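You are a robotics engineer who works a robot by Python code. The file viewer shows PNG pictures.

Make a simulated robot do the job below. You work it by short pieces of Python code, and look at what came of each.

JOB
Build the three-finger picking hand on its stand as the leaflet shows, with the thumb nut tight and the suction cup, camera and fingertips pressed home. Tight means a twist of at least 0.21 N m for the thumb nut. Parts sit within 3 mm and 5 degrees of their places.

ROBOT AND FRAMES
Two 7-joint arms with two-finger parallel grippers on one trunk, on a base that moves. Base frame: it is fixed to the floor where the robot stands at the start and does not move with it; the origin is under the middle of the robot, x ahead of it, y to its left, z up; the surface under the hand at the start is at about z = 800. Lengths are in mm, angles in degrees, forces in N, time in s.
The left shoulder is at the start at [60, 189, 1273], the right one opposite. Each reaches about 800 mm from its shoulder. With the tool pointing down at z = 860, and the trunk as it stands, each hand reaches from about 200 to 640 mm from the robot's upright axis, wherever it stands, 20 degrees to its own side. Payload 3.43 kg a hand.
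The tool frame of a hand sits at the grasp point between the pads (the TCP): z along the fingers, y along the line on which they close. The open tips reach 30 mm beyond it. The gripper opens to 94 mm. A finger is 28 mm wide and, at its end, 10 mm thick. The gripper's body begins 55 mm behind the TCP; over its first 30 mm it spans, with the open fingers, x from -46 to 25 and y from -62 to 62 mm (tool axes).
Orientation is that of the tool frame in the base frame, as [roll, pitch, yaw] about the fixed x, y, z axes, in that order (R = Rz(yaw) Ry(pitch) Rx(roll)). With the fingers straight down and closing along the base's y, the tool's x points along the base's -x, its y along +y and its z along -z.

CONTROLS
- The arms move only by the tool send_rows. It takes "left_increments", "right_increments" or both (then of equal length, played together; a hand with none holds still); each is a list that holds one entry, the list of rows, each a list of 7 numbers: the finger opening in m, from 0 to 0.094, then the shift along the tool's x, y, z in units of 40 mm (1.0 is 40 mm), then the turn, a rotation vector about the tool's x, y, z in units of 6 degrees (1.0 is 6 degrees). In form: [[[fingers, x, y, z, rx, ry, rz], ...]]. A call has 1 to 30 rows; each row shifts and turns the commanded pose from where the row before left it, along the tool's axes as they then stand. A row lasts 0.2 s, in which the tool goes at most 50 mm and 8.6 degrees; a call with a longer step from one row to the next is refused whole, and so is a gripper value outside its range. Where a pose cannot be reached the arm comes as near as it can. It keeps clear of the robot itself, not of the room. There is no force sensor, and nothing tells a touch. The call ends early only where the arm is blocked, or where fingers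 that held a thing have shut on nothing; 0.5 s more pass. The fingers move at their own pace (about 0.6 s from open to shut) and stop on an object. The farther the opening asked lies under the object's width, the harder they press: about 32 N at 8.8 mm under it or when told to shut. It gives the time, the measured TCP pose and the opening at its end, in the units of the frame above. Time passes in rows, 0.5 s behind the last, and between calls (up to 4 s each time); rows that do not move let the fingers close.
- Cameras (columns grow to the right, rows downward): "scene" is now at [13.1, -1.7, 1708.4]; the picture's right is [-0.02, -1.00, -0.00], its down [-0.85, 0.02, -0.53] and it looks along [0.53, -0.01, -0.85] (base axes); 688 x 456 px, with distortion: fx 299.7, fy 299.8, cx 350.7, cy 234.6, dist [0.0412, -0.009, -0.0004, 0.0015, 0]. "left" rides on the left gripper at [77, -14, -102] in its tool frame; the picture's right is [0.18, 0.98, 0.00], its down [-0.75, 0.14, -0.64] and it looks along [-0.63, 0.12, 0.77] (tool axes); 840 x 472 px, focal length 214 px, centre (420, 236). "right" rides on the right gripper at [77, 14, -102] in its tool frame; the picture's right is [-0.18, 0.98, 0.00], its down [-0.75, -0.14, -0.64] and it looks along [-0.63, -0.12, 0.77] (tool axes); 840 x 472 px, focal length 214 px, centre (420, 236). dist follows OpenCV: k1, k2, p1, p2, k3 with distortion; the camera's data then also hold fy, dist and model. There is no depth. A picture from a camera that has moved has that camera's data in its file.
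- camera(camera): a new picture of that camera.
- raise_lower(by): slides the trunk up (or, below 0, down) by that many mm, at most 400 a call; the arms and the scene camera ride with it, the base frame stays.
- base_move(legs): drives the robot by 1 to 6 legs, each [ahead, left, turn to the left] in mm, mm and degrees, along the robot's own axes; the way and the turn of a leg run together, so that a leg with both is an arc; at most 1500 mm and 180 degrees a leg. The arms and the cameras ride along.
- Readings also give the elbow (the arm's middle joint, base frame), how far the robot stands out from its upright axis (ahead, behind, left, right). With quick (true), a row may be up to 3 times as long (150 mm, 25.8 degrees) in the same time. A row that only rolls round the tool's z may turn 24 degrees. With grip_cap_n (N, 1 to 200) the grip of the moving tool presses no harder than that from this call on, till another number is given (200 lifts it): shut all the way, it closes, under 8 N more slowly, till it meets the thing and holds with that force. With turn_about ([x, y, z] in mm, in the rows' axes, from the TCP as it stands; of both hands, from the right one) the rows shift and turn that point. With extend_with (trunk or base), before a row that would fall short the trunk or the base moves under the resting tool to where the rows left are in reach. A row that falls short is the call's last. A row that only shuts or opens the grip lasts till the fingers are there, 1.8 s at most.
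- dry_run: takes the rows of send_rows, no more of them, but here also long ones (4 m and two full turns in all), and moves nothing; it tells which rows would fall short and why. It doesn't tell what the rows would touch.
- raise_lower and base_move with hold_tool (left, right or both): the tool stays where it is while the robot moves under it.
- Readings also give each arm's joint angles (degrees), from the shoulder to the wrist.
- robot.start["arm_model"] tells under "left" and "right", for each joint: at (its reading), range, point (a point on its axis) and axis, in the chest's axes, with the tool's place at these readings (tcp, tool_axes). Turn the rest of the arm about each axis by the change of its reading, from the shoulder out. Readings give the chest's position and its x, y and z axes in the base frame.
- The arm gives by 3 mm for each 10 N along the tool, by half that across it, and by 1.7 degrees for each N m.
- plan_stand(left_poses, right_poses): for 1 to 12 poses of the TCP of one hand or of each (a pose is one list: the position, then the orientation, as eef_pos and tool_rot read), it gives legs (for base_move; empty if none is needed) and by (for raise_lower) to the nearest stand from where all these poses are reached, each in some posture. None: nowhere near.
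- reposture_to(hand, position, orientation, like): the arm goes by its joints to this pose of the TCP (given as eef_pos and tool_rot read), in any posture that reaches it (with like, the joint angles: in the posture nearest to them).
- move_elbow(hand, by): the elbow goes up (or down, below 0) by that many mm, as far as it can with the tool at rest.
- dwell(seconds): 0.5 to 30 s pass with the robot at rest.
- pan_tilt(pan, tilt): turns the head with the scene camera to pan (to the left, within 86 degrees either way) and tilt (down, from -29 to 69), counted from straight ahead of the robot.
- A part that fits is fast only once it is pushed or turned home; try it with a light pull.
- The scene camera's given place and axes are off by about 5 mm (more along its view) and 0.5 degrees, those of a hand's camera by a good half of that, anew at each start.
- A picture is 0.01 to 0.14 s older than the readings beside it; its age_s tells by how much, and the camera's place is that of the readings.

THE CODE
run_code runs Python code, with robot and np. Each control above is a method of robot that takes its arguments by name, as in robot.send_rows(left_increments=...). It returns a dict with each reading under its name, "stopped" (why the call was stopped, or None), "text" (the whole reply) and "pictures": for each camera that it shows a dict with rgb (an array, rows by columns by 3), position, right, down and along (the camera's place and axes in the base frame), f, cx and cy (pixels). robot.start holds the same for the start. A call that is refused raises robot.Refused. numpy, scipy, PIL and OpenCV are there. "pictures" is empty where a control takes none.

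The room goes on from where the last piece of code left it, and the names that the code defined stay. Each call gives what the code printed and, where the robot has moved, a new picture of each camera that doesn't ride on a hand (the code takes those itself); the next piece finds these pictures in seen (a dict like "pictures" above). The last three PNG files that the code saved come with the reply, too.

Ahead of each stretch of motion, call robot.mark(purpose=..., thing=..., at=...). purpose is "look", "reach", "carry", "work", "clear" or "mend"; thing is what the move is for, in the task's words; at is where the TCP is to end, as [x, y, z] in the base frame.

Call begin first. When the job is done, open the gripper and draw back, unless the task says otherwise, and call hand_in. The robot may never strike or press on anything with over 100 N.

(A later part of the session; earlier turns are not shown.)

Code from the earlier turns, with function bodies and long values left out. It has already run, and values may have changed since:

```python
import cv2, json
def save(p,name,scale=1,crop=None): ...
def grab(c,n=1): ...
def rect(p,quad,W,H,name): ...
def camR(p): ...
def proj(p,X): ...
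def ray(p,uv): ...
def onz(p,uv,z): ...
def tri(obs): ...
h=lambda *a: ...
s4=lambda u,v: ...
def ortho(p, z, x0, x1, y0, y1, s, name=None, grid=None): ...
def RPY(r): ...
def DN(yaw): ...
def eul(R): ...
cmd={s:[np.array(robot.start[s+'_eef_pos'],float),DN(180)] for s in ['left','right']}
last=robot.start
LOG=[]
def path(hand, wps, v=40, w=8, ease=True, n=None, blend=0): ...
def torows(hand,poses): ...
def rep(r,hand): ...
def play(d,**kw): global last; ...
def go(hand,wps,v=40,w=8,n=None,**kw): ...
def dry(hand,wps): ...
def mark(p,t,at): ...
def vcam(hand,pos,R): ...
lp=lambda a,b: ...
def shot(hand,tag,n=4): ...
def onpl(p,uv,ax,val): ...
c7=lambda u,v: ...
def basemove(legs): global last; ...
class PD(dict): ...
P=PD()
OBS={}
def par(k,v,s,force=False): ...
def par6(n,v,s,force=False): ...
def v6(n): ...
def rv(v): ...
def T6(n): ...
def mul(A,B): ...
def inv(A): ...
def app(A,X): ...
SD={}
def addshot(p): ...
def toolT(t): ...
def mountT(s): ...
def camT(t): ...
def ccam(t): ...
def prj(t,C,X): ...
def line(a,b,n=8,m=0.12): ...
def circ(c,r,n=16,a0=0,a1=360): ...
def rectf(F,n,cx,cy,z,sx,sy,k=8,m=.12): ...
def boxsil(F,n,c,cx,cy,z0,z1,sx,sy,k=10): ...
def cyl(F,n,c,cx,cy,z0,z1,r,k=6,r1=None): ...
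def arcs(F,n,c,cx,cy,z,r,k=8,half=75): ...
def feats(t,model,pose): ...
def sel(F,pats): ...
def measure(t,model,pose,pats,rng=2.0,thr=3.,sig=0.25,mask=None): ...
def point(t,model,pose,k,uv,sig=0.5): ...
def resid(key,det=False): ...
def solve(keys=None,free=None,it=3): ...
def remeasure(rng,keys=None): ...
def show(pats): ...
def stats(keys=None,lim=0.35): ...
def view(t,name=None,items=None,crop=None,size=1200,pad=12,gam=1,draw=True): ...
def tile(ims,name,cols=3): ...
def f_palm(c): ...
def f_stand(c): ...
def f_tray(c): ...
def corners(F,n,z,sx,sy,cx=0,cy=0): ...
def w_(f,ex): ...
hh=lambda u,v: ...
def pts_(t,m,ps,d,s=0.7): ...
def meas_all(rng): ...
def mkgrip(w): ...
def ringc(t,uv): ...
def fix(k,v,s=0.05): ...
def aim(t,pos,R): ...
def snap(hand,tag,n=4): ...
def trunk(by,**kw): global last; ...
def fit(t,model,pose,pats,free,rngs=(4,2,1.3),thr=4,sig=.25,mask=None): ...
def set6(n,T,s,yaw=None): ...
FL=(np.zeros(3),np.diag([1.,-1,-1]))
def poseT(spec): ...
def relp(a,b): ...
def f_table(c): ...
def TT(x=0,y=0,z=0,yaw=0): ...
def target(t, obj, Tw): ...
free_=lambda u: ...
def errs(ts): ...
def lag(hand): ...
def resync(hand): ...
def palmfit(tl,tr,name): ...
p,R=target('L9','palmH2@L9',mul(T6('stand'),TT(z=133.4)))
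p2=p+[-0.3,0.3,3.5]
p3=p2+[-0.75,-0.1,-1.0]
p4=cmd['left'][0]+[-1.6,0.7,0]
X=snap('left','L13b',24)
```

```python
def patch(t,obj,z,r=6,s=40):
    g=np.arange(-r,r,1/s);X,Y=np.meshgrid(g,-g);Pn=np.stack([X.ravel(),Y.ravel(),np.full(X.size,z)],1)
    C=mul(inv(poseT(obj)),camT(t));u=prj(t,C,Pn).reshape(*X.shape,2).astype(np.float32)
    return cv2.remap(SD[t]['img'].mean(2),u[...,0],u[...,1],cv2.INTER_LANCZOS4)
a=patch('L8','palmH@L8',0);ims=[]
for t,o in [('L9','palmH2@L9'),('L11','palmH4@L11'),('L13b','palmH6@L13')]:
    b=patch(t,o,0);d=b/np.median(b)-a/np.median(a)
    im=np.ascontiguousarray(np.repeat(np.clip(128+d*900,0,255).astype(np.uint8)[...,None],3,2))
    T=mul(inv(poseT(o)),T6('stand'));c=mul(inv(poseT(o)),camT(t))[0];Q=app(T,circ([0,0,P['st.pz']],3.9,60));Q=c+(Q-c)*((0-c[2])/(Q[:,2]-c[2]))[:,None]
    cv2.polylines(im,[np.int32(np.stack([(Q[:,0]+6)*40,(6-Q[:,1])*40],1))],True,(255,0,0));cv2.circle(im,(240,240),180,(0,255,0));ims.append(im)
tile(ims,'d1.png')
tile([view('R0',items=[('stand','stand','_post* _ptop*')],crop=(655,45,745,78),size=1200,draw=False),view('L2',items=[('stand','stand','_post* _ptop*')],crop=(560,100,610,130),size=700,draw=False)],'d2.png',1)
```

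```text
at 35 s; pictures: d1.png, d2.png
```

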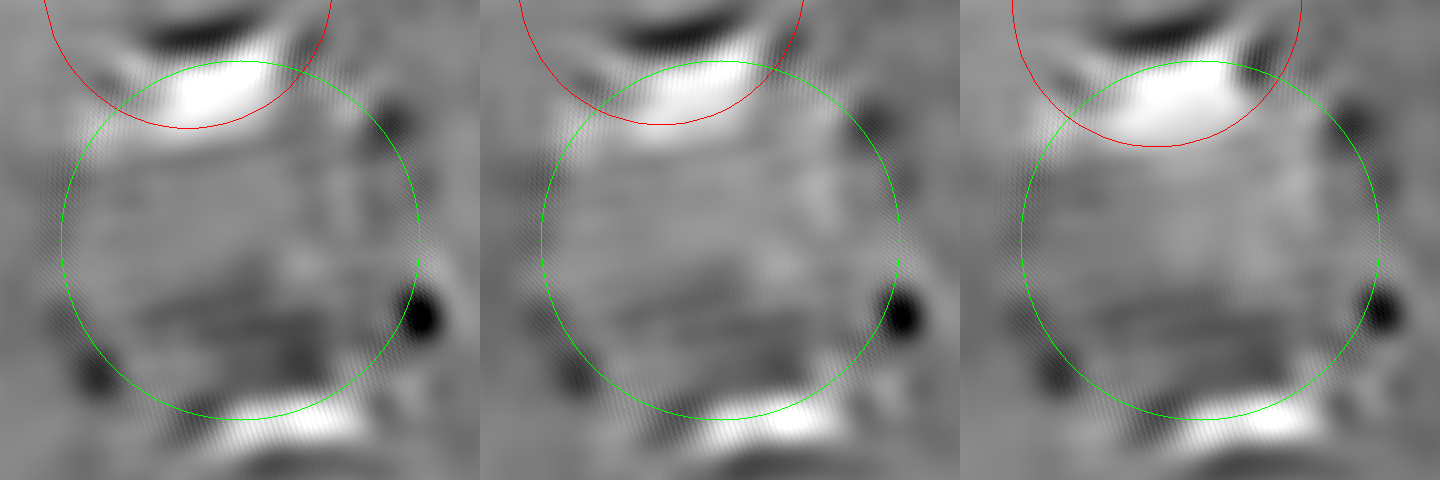

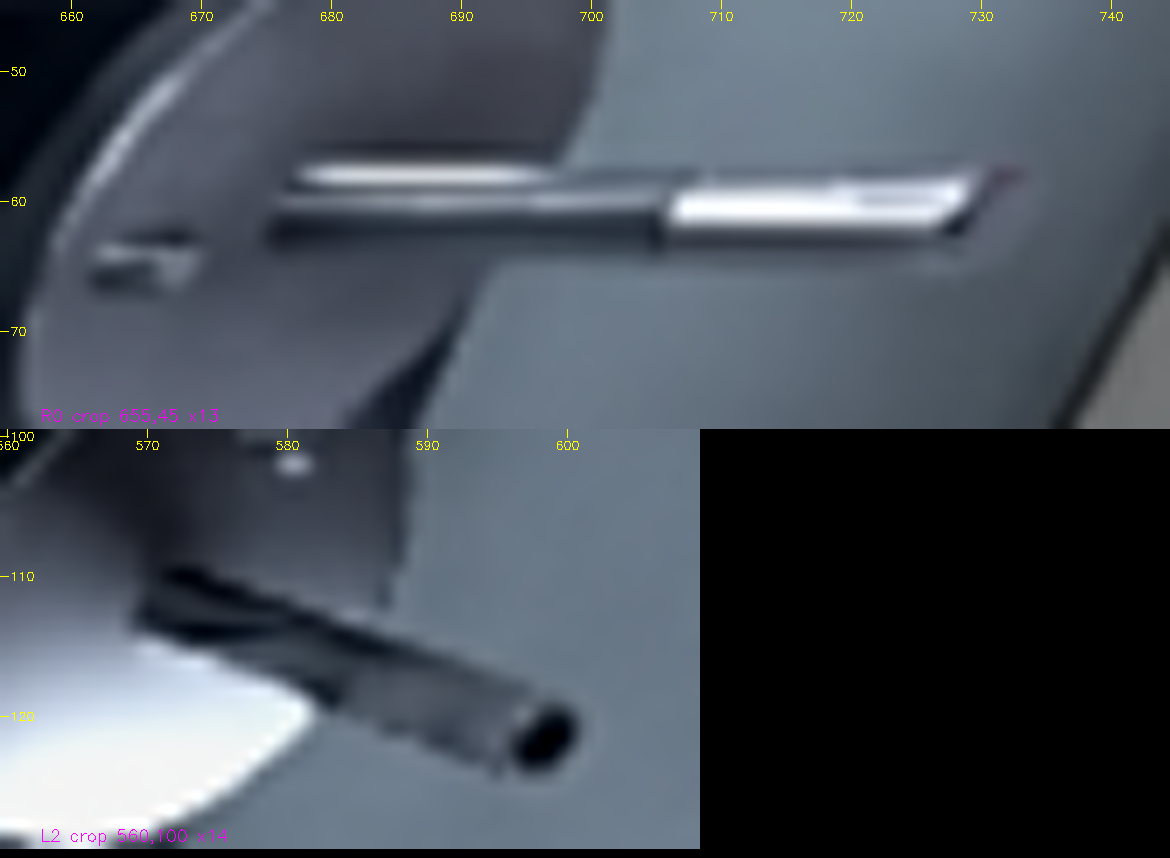

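```python
p5=cmd['left'][0]+[-1.0,0.3,2.0];c0=cmd['left'][0].copy()
mark('mend','palm',p5)
ps=[(c0+(p5-c0)*(i+1)/6,rv([0,0,a])@R,0) for i,a in enumerate([4,6,1,-4,-5,0])]
play({'left':ps})
snap('left','L14');snap('right','R10');palmfit('L14','R10','palmH7')
```

```text
left t 36.8 pos [439.2 206.8 956.9] rot [179.0, 0.6, 93.2] w 56.2 | read-cmd [ 4.06 -1.23  5.33] [-0.43 -0.96 -0.09] stopped None
('L14', 'palm', 'palmH7@L14') rms 0.26 {'shL': -0.37}
('L14', 'stand', 'stand') rms 0.15 {'plB': 0.36}
('R10', 'tray', 'tray') rms 0.08 {}
('R10', 'stand', 'stand') rms 0.06 {}
('R10', 'palm', 'palmH7@L14') rms 0.32 {}
palmH7@L14 in stand [ -0.14   0.37 133.22  -0.44  -1.01  -0.25] +- [0.15 0.12 0.22 0.07 0.12 0.06]
palmH7.x=-0.27(0.03)  palmH7.y=0.05(0.02)  palmH7.z=-17.14(0.07)  palmH7.rx=0.01(0.11)  palmH7.ry=-0.13(0.05)  palmH7.rz=-89.90(0.03)
bottom [ 0.49  0.09 97.23]
L14 [-0.31  0.26 -0.72  0.05 -0.   -0.16] fit-read [-0.85  0.1  -0.41] fit-cmd [ 3.21 -1.13  4.92] [-0.4  -0.99 -0.29]
at 37 s; pictures: scene
```

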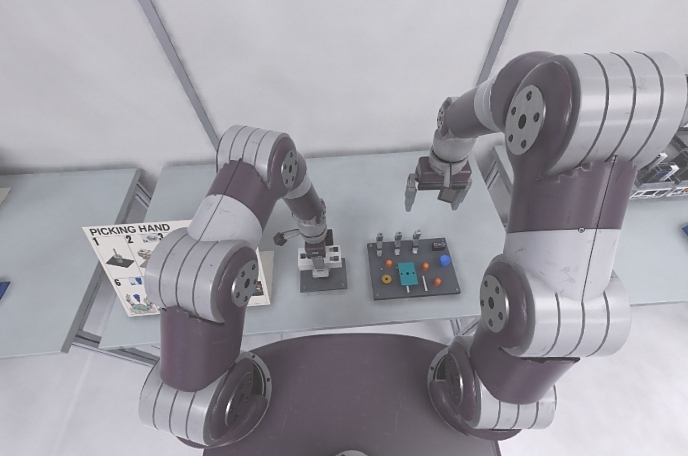

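```python
W=np.array([p[0],p[1],952.3])-R@[0,0,205];Rn=rv([-0.3,3.0,0])@R;pn=W+Rn@[0,0,205]
mark('mend','palm',[p[0],p[1],952.3])
go('left',[(pn,Rn,None,1.3)])
snap('left','L15');snap('right','R11');palmfit('L15','R11','palmH8')
```

```text
left t 38.7 pos [439.  207.8 951.7] rot [-179.8, 0.7, 93.3] w 56.2 | read-cmd [10.94  2.04 -0.87] [-0.3  -2.77  0.01] stopped None
('L15', 'palm', 'palmH8@L15') rms 0.25 {'shL': -0.47}
('L15', 'stand', 'stand') rms 0.12 {}
('R11', 'tray', 'tray') rms 0.16 {}
('R11', 'stand', 'stand') rms 0.06 {}
('R11', 'palm', 'palmH8@L15') rms 0.18 {}
palmH8@L15 in stand [ -0.79  -0.13 127.87  -0.56   0.28   0.02] +- [0.15 0.12 0.21 0.07 0.13 0.06]
palmH8.x=-0.26(0.03)  palmH8.y=0.04(0.02)  palmH8.z=-17.18(0.07)  palmH8.rx=0.01(0.12)  palmH8.ry=-0.11(0.06)  palmH8.rz=-89.88(0.03)
bottom [-0.97 -0.48 91.87]
L15 [-0.48 -0.6  -0.62 -0.01  0.04 -0.07] fit-read [-0.9  -1.39 -0.52] fit-cmd [10.04  0.65 -1.39] [-0.28 -2.71 -0.03]
at 39 s; pictures: scene
```

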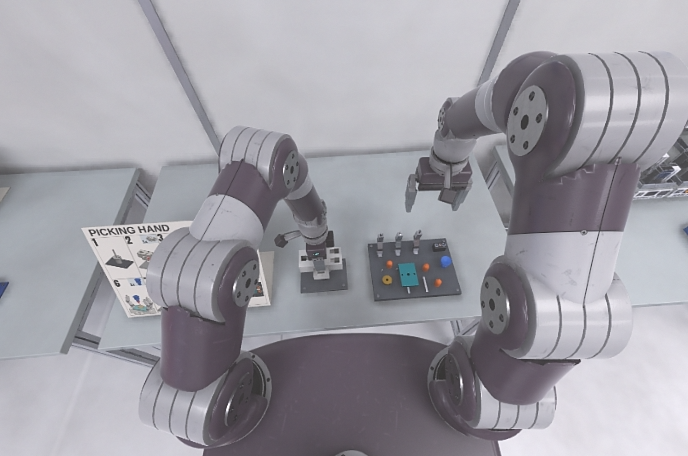

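```python
q=np.array([p[0]-.3,p[1]-.2,0])
mark('carry','palm',q+[0,0,910.5])
go('left',[(q+[0,0,944],R,None,7),(q+[0,0,922],R,None,8),(q+[0,0,910.5],R,None,3.5)])
snap('left','L16');snap('right','R12');palmfit('L16','R12','palmH9')
view('L16','a.png',crop=(300,20,540,290),draw=False)
```

```text
left t 40.8 pos [440.4 207.  912.6] rot [-179.8, 0.1, 93.1] w 56.2 | read-cmd [1.91 0.37 2.1 ] [-0.    0.27 -0.2 ] stopped None
('L16', 'palm', 'palmH9@L16') rms 0.31 {'hole': 0.43, '_tsBF': -0.45}
('L16', 'stand', 'stand') rms 0.05 {}
('R12', 'tray', 'tray') rms 0.06 {}
('R12', 'stand', 'stand') rms 0.06 {}
('R12', 'palm', 'palmH9@L16') rms 0.34 {}
palmH9@L16 in stand [ 0.51 -0.36 89.26 -0.02  0.38 -0.12] +- [0.12 0.1  0.23 0.08 0.13 0.05]
palmH9.x=-0.27(0.03)  palmH9.y=0.05(0.02)  palmH9.z=-17.22(0.07)  palmH9.rx=0.08(0.12)  palmH9.ry=-0.13(0.06)  palmH9.rz=-89.89(0.03)
bottom [ 0.26 -0.37 53.26]
L16 [-0.43 -0.48  0.   -0.01  0.11 -0.02] fit-read [-0.96 -0.9   0.01] fit-cmd [ 0.95 -0.53  2.11] [-0.05  0.35 -0.16]
at 41 s; pictures: scene, a.png
```

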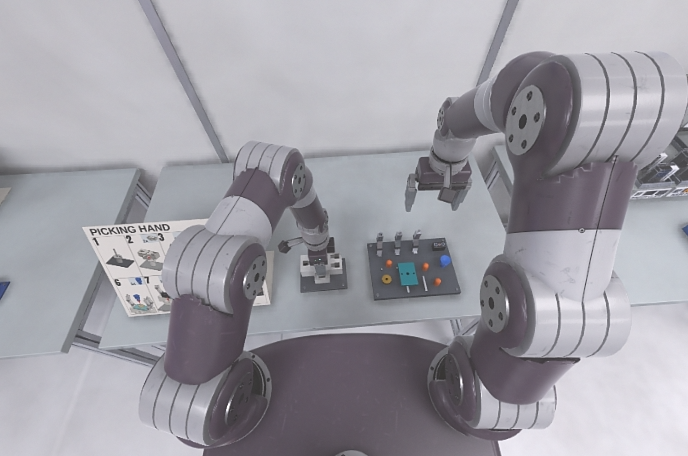

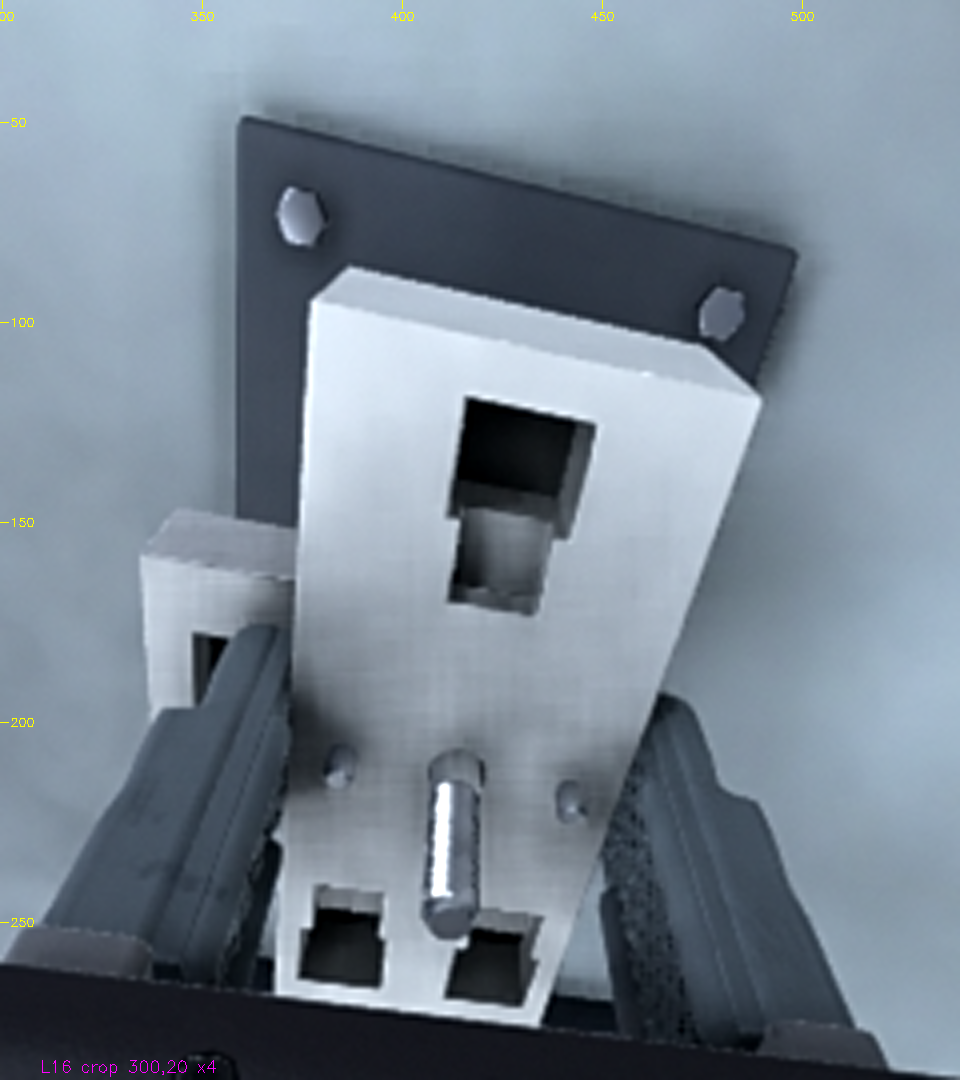

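```python
from matplotlib.path import Path as MP
```

```text
Traceback (most recent call last):
  File "code36", line 2, in <module>
    from matplotlib.path import Path as MP
ModuleNotFoundError: No module named 'matplotlib'
at 41 s; pictures: none, as the robot has not moved
```

```python
body=np.float32([(130,472),(215,335),(212,295),(235,250),(300,240),(345,170),(470,185),(520,270),(560,280),(590,360),(645,472)])
key=app(T6('stand'),[[-28,62,88],[-28,-62,88],[28,-62,88],[28,62,88],[-54,0,75],[-54,0,105],[0,0,150],[0,58,215],[15,-58,215],[-15,-58,215]])
res=[]
for x in range(230,300,10):
  for y in range(280,350,10):
    for z in range(920,1040,10):
      for yaw in range(200,280,5):
        c=vcam('left',[x,y,z],DN(yaw))
        if c['position'][0]>268: continue
        dep=((key-c['position'])@c['along']);u=proj(c,key)
        if dep.min()>20 and all(8<a<832 and 8<b<464 and cv2.pointPolygonTest(body,(float(a),float(b)),True)<-5 for a,b in u): res.append((214/dep[:4].mean(),x,y,z,yaw,*c['position']))
res=np.array(sorted(res,reverse=True));print(res[:8]);print(res[res[:,2]>=310][:4]);print(res[np.argsort(res[:,3])[:4]])
view('R3','a.png',items=[],crop=(355,115,495,185),size=1400);view('R0','b.png',items=[],crop=(450,110,570,180),size=1400)
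view('L0','c.png',items=[],crop=(330,170,380,225),size=700)
```

```text
[]
Traceback (most recent call last):
  File "code37", line 13, in <module>
    res=np.array(sorted(res,reverse=True));print(res[:8]);print(res[res[:,2]>=310][:4]);print(res[np.argsort(res[:,3])[:4]])
                                                                    ~~~^^^^^
IndexError: too many indices for array: array is 1-dimensional, but 2 were indexed
at 41 s; pictures: none, as the robot has not moved
```

```python
rng_=np.random.default_rng(0);res=[]
for i in range(60000):
    x,y,z,yaw,tx,ty=rng_.uniform([200,230,900,60,-30,-25],[310,380,1080,290,30,10])
    R_=rv([tx,ty,0])@rv([0,0,yaw])@FL[1];c=vcam('left',[x,y,z],R_);W=np.array([x,y,z])-R_[:,2]*205
    if c['position'][0]>275 or W[0]<215 or W[1]<275: continue
    dep=((key-c['position'])@c['along'])
    if dep.min()<20: continue
    u=proj(c,key)
    if all(8<a<832 and 8<b<464 and cv2.pointPolygonTest(body,(float(a),float(b)),True)<-5 for a,b in u): res.append((214/dep[:4].mean(),x,y,z,yaw,tx,ty,*c['position'],*W))
res=np.array(sorted(res,reverse=True));print(len(res));print(res[:8]);print(res[res[:,4]<150][:8]);print(res[np.hypot(res[:,5],res[:,6])<8][:5])
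view('R3','a.png',items=[],crop=(355,115,495,185),size=1400);view('R0','b.png',items=[],crop=(450,110,570,180),size=1400)
view('L0','c.png',items=[],crop=(330,170,380,225),size=700)
```

```text
616
[[   1.08  256.83  248.82 1002.51   73.19  -27.68    0.41  265.25  367.24 1056.79  258.24  344.05 1184.05]
 [   1.07  250.85  265.01 1021.87   67.27  -27.34    4.23  272.78  381.7  1076.09  265.39  359.08 1203.43]
 [   1.03  264.31  297.74  917.67   64.58  -26.47   -7.49  273.15  413.6   977.13  238.53  388.85 1099.48]
 [   1.03  253.33  269.83  978.02   67.91  -22.44   -3.13  263.79  381.97 1044.01  242.41  348.06 1167.19]
 [   1.02  258.54  280.01  951.77   75.56  -16.51    2.68  267.29  385.87 1027.63  267.98  338.25 1148.1 ]
 [   1.02  247.82  295.1   953.74   62.64  -26.87   -5.11  262.75  410.66 1012.58  230.21  387.61 1135.83]
 [   1.02  278.16  282.69  905.85   71.27  -26.77  -11.8   271.86  400.15  962.43  237.76  374.35 1084.71]
 [   1.01  301.32  230.94  958.88   72.96  -17.74  -23.66  273.06  337.86 1028.23  220.38  291.63 1137.18]]
[[   1.08  256.83  248.82 1002.51   73.19  -27.68    0.41  265.25  367.24 1056.79  258.24  344.05 1184.05]
 [   1.07  250.85  265.01 1021.87   67.27  -27.34    4.23  272.78  381.7  1076.09  265.39  359.08 1203.43]
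 [   1.03  264.31  297.74  917.67   64.58  -26.47   -7.49  273.15  413.6   977.13  238.53  388.85 1099.48]
 [   1.03  253.33  269.83  978.02   67.91  -22.44   -3.13  263.79  381.97 1044.01  242.41  348.06 1167.19]
 [   1.02  258.54  280.01  951.77   75.56  -16.51    2.68  267.29  385.87 1027.63  267.98  338.25 1148.1 ]
 [   1.02  247.82  295.1   953.74   62.64  -26.87   -5.11  262.75  410.66 1012.58  230.21  387.61 1135.83]
 [   1.02  278.16  282.69  905.85   71.27  -26.77  -11.8   271.86  400.15  962.43  237.76  374.35 1084.71]
 [   1.01  301.32  230.94  958.88   72.96  -17.74  -23.66  273.06  337.86 1028.23  220.38  291.63 1137.18]]
[[   0.93  262.86  265.58  995.71   68.17   -3.57   -3.11  272.16  350.51 1094.39  251.75  278.34 1200.01]
 [   0.91  262.68  275.33  984.11   77.62   -1.65    2.01  267.92  358.27 1084.77  269.86  281.24 1188.9 ]
 [   0.9   306.85  327.94 1025.59  223.6    -5.28   -5.26  251.17  272.13 1129.63  288.06  346.79 1228.86]
 [   0.89  259.29  265.29 1005.9    73.17   -3.92   -0.53  266.23  351.8  1103.4   257.38  279.32 1210.41]
 [   0.89  229.95  299.95 1021.53   61.94   -2.24    1.    254.95  380.48 1121.17  233.53  307.95 1226.34]]
at 41 s; pictures: a.png, b.png, c.png
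```

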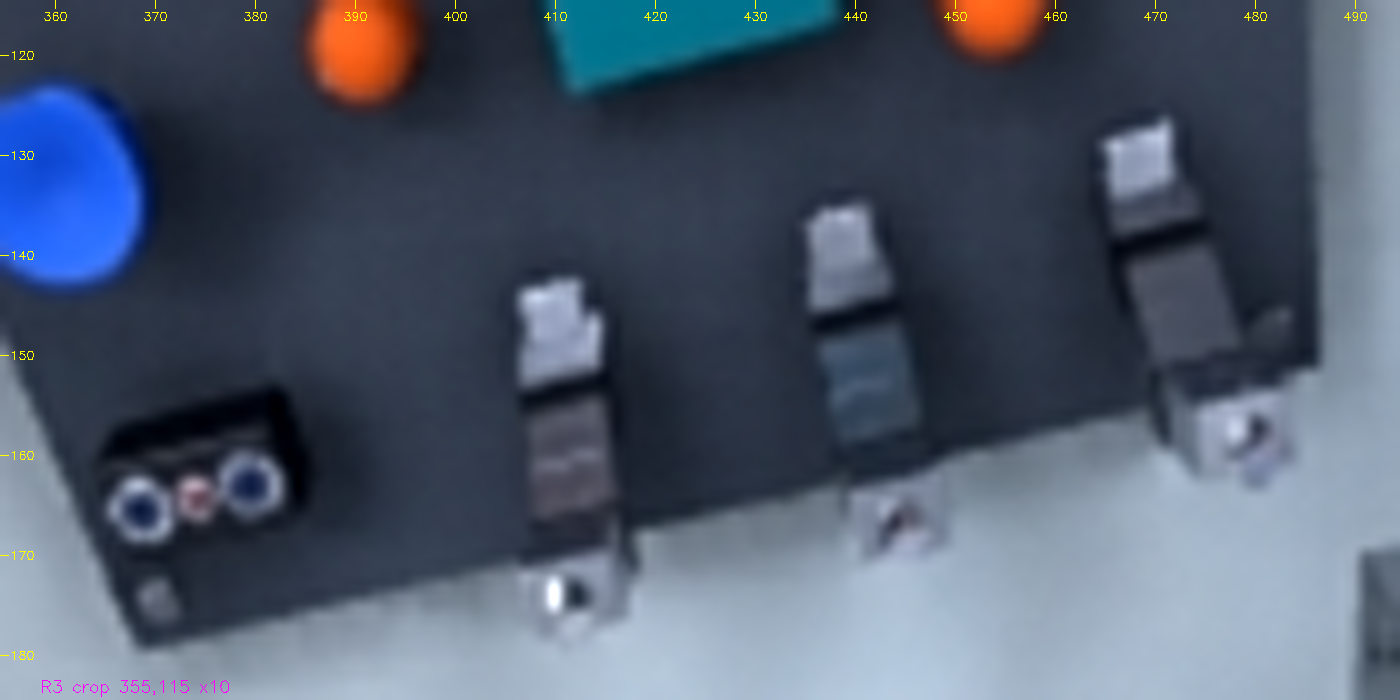

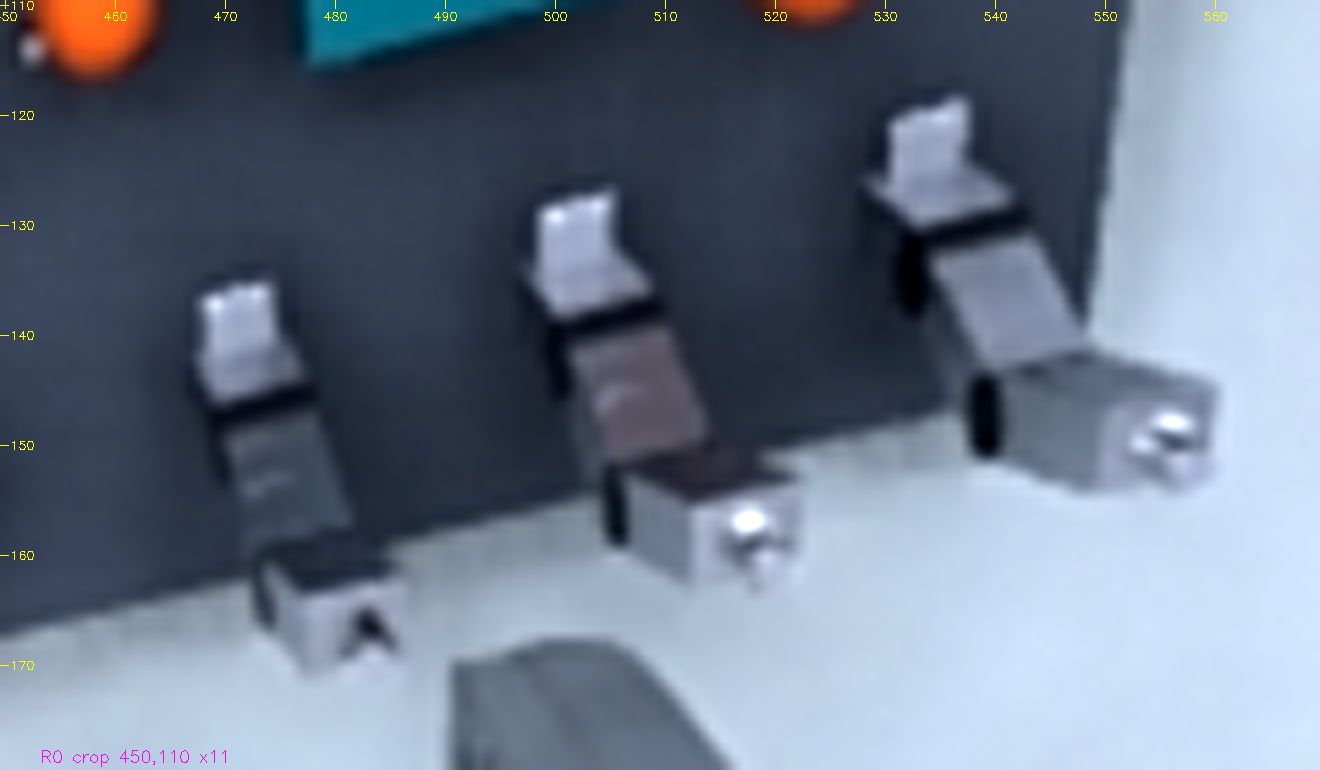

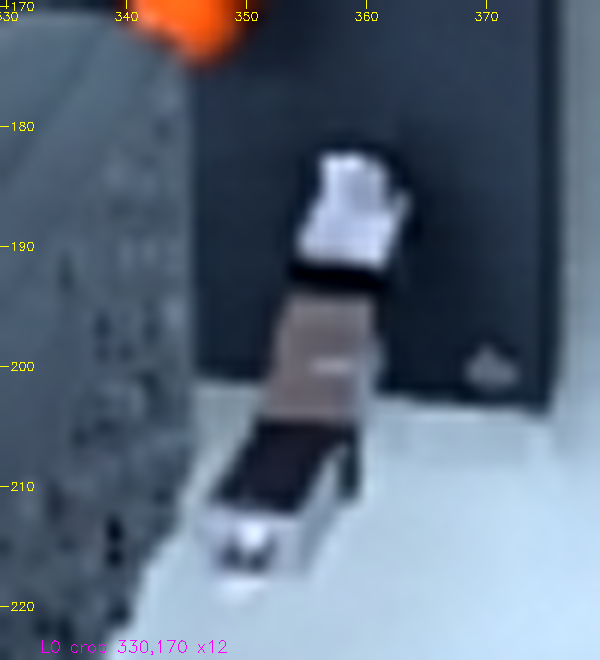

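```python
def px(crop,sc): return lambda u,v:np.array([crop[0]+(u+.5)/sc-.5,crop[1]+(v+.5)/sc-.5])
def T3(obs,frame=None):
    X,r=tri([(ccam(t),np.array(u,float)) for t,u in obs if u is not None])
    return (X if frame is None else app(inv(poseT(frame)),X)),r
a=px((355,115),10);b=px((450,110),11);c=px((330,170),12)
D={'toeR':(a(1104,143),b(888,117),c(320,154)),'toeL':(a(1171,120),b(968,95),c(385,158)),'topFR':(a(1197,403),b(1100,401),c(198,503)),'topFL':(a(1288,386),b(1220,381),c(300,514)),'topBR':(a(1199,480),b(1093,494),None),'topBL':(a(1292,462),b(1210,472),c(307,579)),'peg':(a(1258,465),b(1182,470),c(236,580)),
'kneeR':(a(1158,373),b(993,371),c(257,418)),'kneeL':(a(1243,350),b(1092,347),c(355,425)),'k0R':(a(1124,258),b(925,250),c(287,292)),'k0L':(a(1208,240),b(1030,228),c(374,298)),'rootR':(a(1112,236),b(908,230),c(298,258)),'rootL':(a(1203,218),b(1020,203),c(390,268))}
for k,(u,v,w) in D.items(): print(k,*T3([('R3',u),('R0',v),('L0',w)],'tray'))
for k,u,v in [('toeR2',a(808,215),b(536,207)),('toeL2',a(870,203),b(615,188)),('toeR3',a(519,290),b(200,297)),('toeL3',a(581,277),b(273,281))]: print(k,*T3([('R3',u),('R0',v)],'tray'))
show('tray.*')
```

```text
toeR [42.32 93.14  7.59] [array([-0.1, -0.3]), array([0.1, 0.3]), array([ 0., -0.])]
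toeL [ 41.2  105.8    8.92] [array([-0.3, -0.1]), array([0.1, 0. ]), array([0.1, 0.1])]
topFR [62.27 91.33 97.37] [array([-0.5, -0. ]), array([0.4, 0.2]), array([ 0.1, -0.1])]
topFL [ 63.3  107.67  96.89] [array([ 0.2, -0.2]), array([-0.2,  0. ]), array([-0. ,  0.1])]
topBR [75.94 91.28 97.76] [array([0. , 0.1]), array([ 0. , -0.1])]
topBL [ 76.79 107.93  97.15] [array([ 0.4, -0.1]), array([-0.4, -0.2]), array([-0.1,  0.2])]
peg [ 71.12  99.21 107.05] [array([-0.3, -0.2]), array([ 0.1, -0. ]), array([0.1, 0.2])]
kneeR [69.5  91.62 59.71] [array([-0.1, -0.3]), array([-0. ,  0.2]), array([0.1, 0.2])]
kneeL [ 70.59 108.21  56.67] [array([ 0.1, -0.2]), array([-0.2,  0.1]), array([-0. ,  0.1])]
k0R [57.59 91.29 32.23] [array([-0.1,  0.2]), array([0.3, 0.2]), array([-0.1, -0.4])]
k0L [ 57.63 107.46  32.62] [array([ 0. , -0.1]), array([-0. ,  0.1]), array([-0.,  0.])]
rootR [56.02 91.28 23.2 ] [array([0.2, 0.2]), array([-0.1, -0.1]), array([-0.1, -0.1])]
rootL [ 55.92 108.73  24.36] [array([ 0.3, -0.2]), array([-0.3,  0. ]), array([-0.1,  0.1])]
toeR2 [43.03 34.42  3.15] [array([-0., -0.]), array([-0.,  0.])]
toeL2 [42.28 46.88  7.44] [array([-0. , -0.2]), array([-0. ,  0.2])]
toeR3 [ 42.61 -26.07   5.28] [array([0. , 0.1]), array([-0. , -0.1])]
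toeL3 [ 42.99 -12.98   5.87] [array([0. , 0.1]), array([ 0. , -0.1])]
tray.x=456.28(0.37)  tray.y=-82.69(0.30)  tray.z=814.38(0.89)  tray.rx=-0.00(0.02)  tray.ry=0.00(0.02)  tray.rz=3.40(0.05)
at 41 s; pictures: none, as the robot has not moved
```

```python
RO=rv([-24,0,0])@DN(78);PO=np.array([255,228,965.])
c=vcam('left',PO,RO);print(c['position'],PO-RO[:,2]*205,proj(c,key).round().tolist())
c0=cmd['left'][0].copy()
dry('left',[(c0+[0,0,66],R),(PO,RO)])
mark('work','palm',c0-[0,0,2.5])
play({'left':[(c0-[0,0,2.5],R,0),(c0-[0,0,2.5],R,0),(c0-[0,0,1],R,0),(c0-[0,0,1],R,72)]})
mark('clear','palm',PO)
go('left',[(c0+[0,0,55],R,72,25),(c0+[-30,2,74],R),(PO,RO)],v=38,w=7)
F1=app(T6('tray'),[68,99.8,105]);print(F1)
mark('reach','finger',F1+[0,0,55])
go('right',[(F1+[0,0,55],DN(183.4),40)])
snap('left','L17',8);snap('right','R13',8)
view('L17','a.png',items=[],crop=(0,0,840,472),size=1700);view('R13','b.png',items=[],crop=(0,0,840,472),size=1700)
```

```text
[ 256.14  343.04 1026.67] [ 255.    311.38 1152.28] [[680.0, 85.0], [567.0, 205.0], [621.0, 203.0], [787.0, 76.0], [569.0, 155.0], [580.0, 182.0], [682.0, 227.0], [970.0, 317.0], [674.0, 331.0], [634.0, 331.0]]
left hand would fall short: row 2 (row 2: joint 3, 7 at its end (1 is at the shoulder); short by 13.0 mm and 2.0 degrees; another posture of the arm reaches the last pose; with extend_with the robot looks for a place from which the rows are in reach)
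left t 42.1 pos [443.4 205.1 912.1] rot [179.6, 0.4, 93.2] w 71.3 | read-cmd [ 4.91 -1.53  2.6 ] [-0.27 -0.35 -0.1 ] stopped None
left t 44.1 pos [268.6 225.3 962.4] rot [175.0, 21.9, 78.4] w 72.0 | read-cmd [13.6 -2.7 -2.6] [ 1.57 -0.07  1.39] stopped None
[518.25  20.97 919.38]
right t 46.7 pos [516.9  21.6 975.6] rot [179.9, -0.1, -176.8] w 39.8 | read-cmd [-1.35  0.63  1.22] [ 0.09  0.11 -0.2 ] stopped None
at 47 s; pictures: scene, a.png, b.png
```

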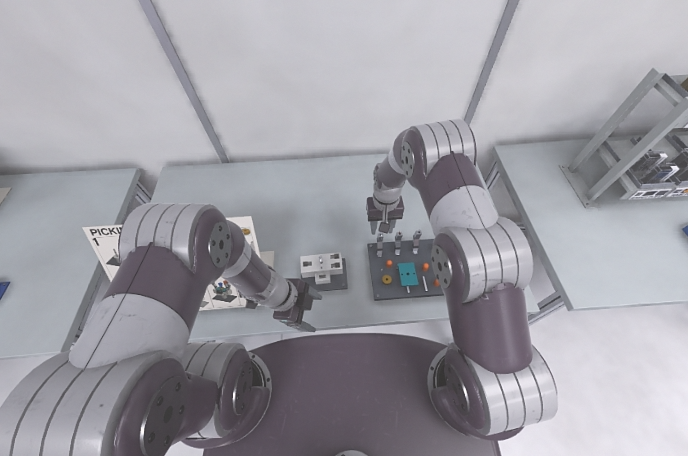

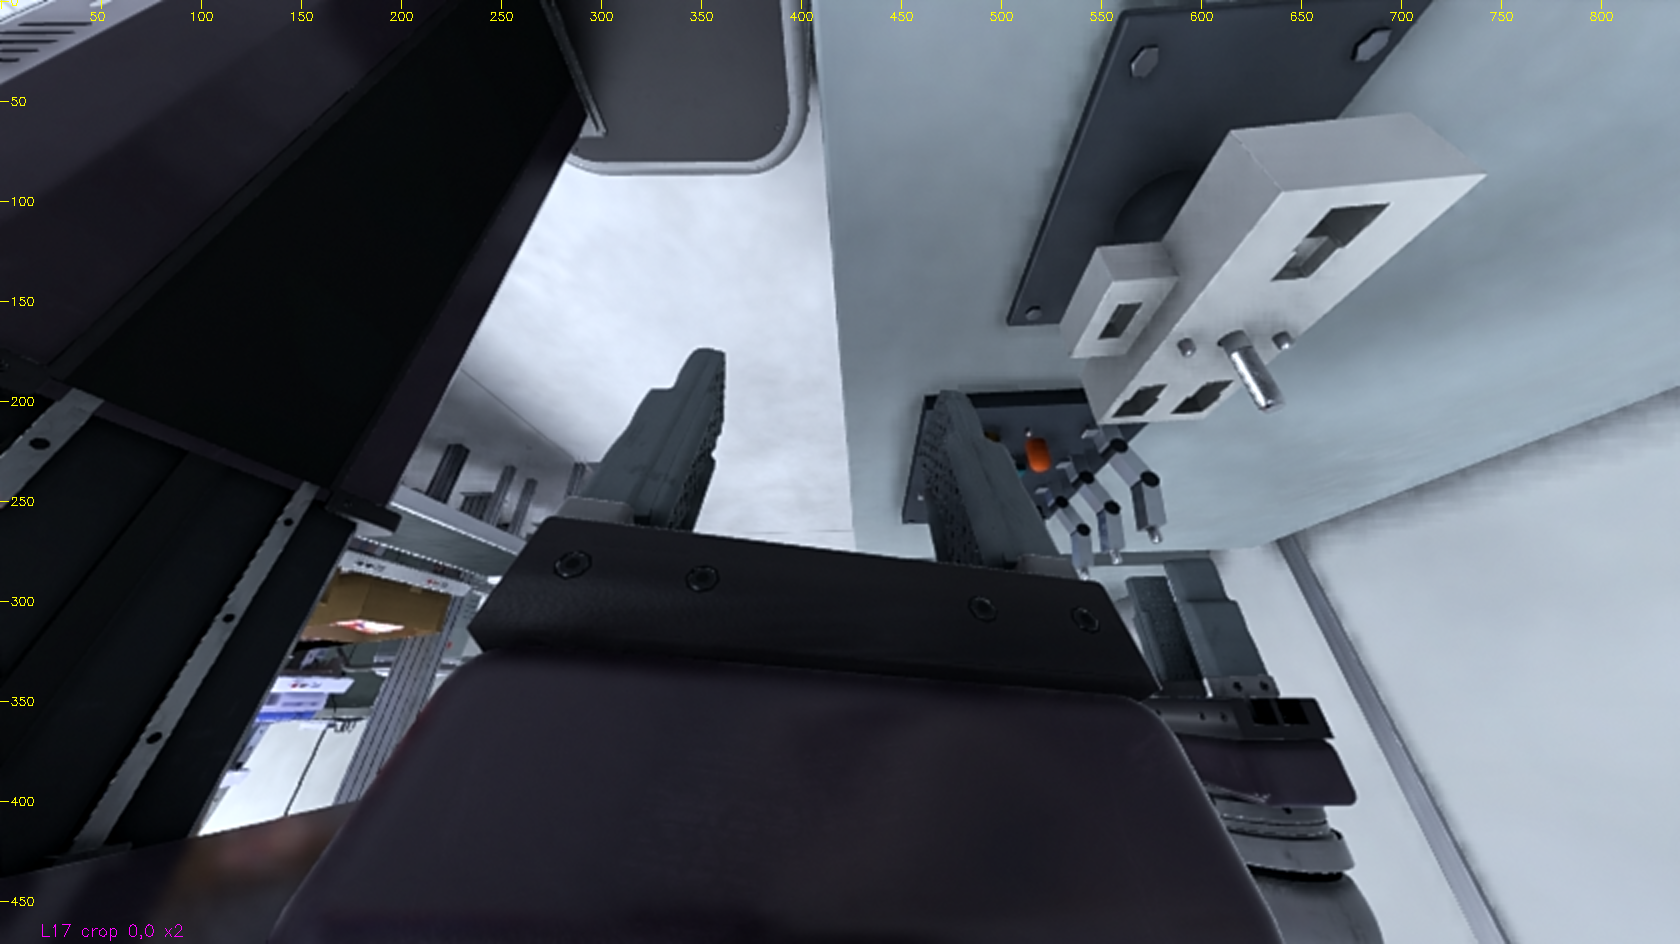

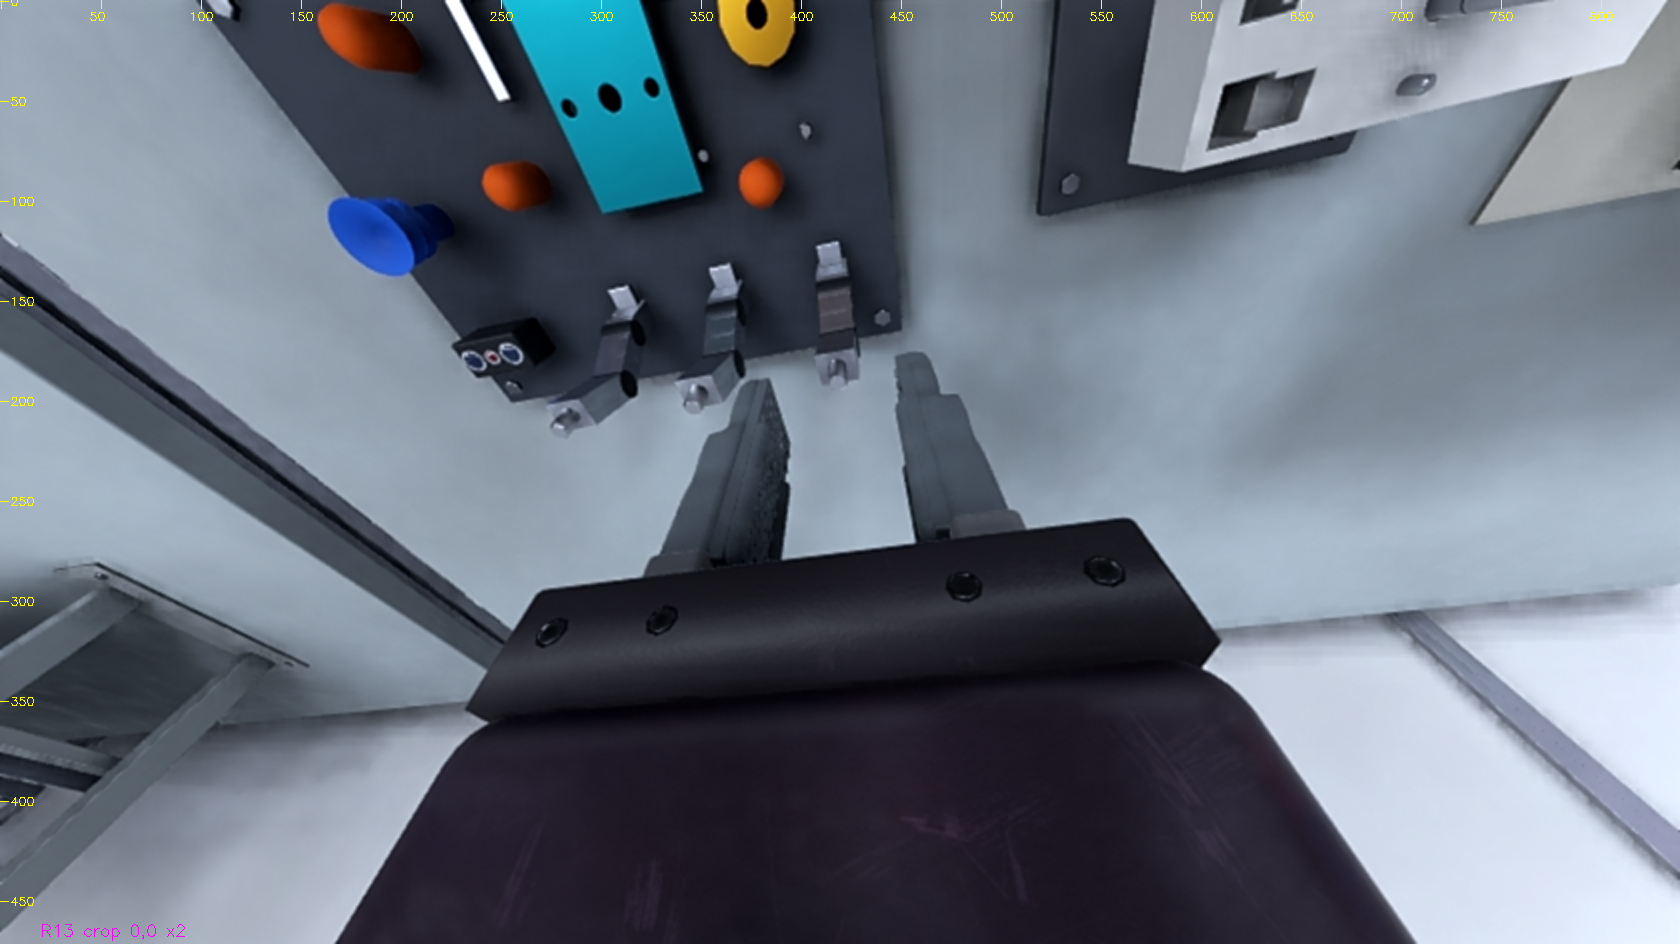

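```python
resync('left')
for k in [k for k in OBS if k[0] in ['L9','L10','L11','L12','L13','L14','L15','L16','R5','R6','R7','R8','R9','R10','R11','R12']]: del OBS[k]
set6('palm',mul(T6('stand'),TT(z=88.5)),[1.5,1.5,3,.05,.05,2])
fit('L17','palm','palm','topB topR topL sT? sA? sB? sh? pk? _botL _botF','sL17.*',mask=None)
fit('L17','stand','stand','plbF plB plR','sL17.*',rngs=(3,),mask=lambda u:u[1]<55 or u[0]<527 or (u[0]<550 and u[1]<115))
measure('L17','table','stand','f',2,3,.3,lambda u:u[1]<265)
fit('R13','tray','tray','pl*','sR13.*',mask=lambda u:(u[0]>435 or u[1]<90 or 375<u[0]<402))
fit('R13','stand','stand','plbR plB','sR13.*',rngs=(3,),mask=lambda u:u[1]>82 or u[0]<540)
measure('R13','palm','palm','topB topR topL sB? _botR',3,4,.25)
K=[k for k in OBS if k[0] in('L17','R13')]
for rg in (2,1.3): solve(K,'sL17.* sR13.* palm.*');remeasure(rg,K)
solve();remeasure(1.3,K);solve()
stats(K);relp('palm','stand');show('palm.* stand.* tray.* mleft.* mright.* pa.* st.*');errs(['L17','R13'])
view('L17','a.png',crop=(490,40,760,300),size=1400);view('R13','b.png',items=[],crop=(265,112,440,225),size=1600);view('L17','c.png',items=[],crop=(505,200,600,295),size=1200)
```

```text
('L17', 'palm', 'palm') rms 0.46 {'sTF': 0.52, 'sTB': -0.4, 'sAF': -0.72, 'sAB': 0.48, 'sBF': -0.71, 'sBB': 0.55, 'pkL': -0.41}
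('L17', 'stand', 'stand') rms 0.08 {}
('R13', 'tray', 'tray') rms 0.05 {}
('R13', 'stand', 'stand') rms 0.24 {}
('L17', 'palm', 'palm') rms 0.20 {}
('L17', 'stand', 'stand') rms 0.09 {}
('L17', 'table', 'stand') rms 0.24 {}
('R13', 'tray', 'tray') rms 0.11 {}
('R13', 'stand', 'stand') rms 0.25 {}
('R13', 'palm', 'palm') rms 0.14 {}
palm in stand [-0.17 -0.04 89.01 -0.02 -0.02  1.8 ] +- [0.13 0.13 0.19 0.04 0.05 0.05]
palm.x=438.39(0.24)  palm.y=205.93(0.24)  palm.z=895.22(0.54)  palm.rx=-0.01(0.04)  palm.ry=-0.03(0.05)  palm.rz=5.18(0.06)
stand.x=438.58(0.24)  stand.y=205.99(0.23)  stand.z=806.21(0.57)  stand.rx=0.01(0.02)  stand.ry=-0.02(0.02)  stand.rz=3.38(0.04)
tray.x=455.92(0.33)  tray.y=-83.01(0.27)  tray.z=815.42(0.72)  tray.rx=0.00(0.02)  tray.ry=0.00(0.02)  tray.rz=3.40(0.05)
mleft.x=1.77(0.26)  mleft.y=1.98(0.10)  mleft.z=0.26(0.49)  mleft.rx=-0.29(0.03)  mleft.ry=0.04(0.04)  mleft.rz=-0.26(0.05)
mright.x=-1.90(0.25)  mright.y=0.10(0.12)  mright.z=3.93(0.49)  mright.rx=-0.18(0.03)  mright.ry=-0.04(0.05)  mright.rz=0.11(0.05)
pa.L=123.94(0.07)  pa.W=55.96(0.04)  pa.H=35.48(0.08)  pa.hr=4.48(0.02)  pa.sx=16.75(0.03)  pa.sy=14.58(0.15)  pa.so=48.09(0.08)  pa.sf=15.02(0.02)  pa.tw=12.86(0.05)  pa.ty=29.01(0.05)  pa.shz=-14.01(0.05)  pa.shx=53.92(0.05)  pa.shy=43.87(0.05)  pa.px=41.05(0.05)  pa.pw=9.96(0.09)  pa.pl=20.03(0.08)  pa.pin=18.30(1.00)  pa.pinh=6.00(3.00)
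st.sx=110.06(0.12)  st.sy=150.07(0.15)  st.th=4.11(0.24)  st.fz=52.61(0.37)  st.fr=27.72(0.18)  st.ft=6.00(3.00)  st.pr=4.00(0.50)  st.pz=124.04(0.71)  st.pin=18.38(0.57)  st.pinh=8.31(1.10)  st.cr=16.00(-1.00)
L17 [ 0.5   0.87 -0.62 -0.04 -0.01 -0.04] fit-read [ 1.1   0.43 -0.18] fit-cmd [14.5  -1.97 -2.78] [ 1.54 -0.07  1.25]
R13 [ 0.65  0.47  0.01 -0.03  0.04 -0.02] fit-read [ 0.19  0.23 -0.16] fit-cmd [-1.16  0.86  1.06] [ 0.06  0.14 -0.2 ]
at 47 s; pictures: a.png, b.png, c.png
```

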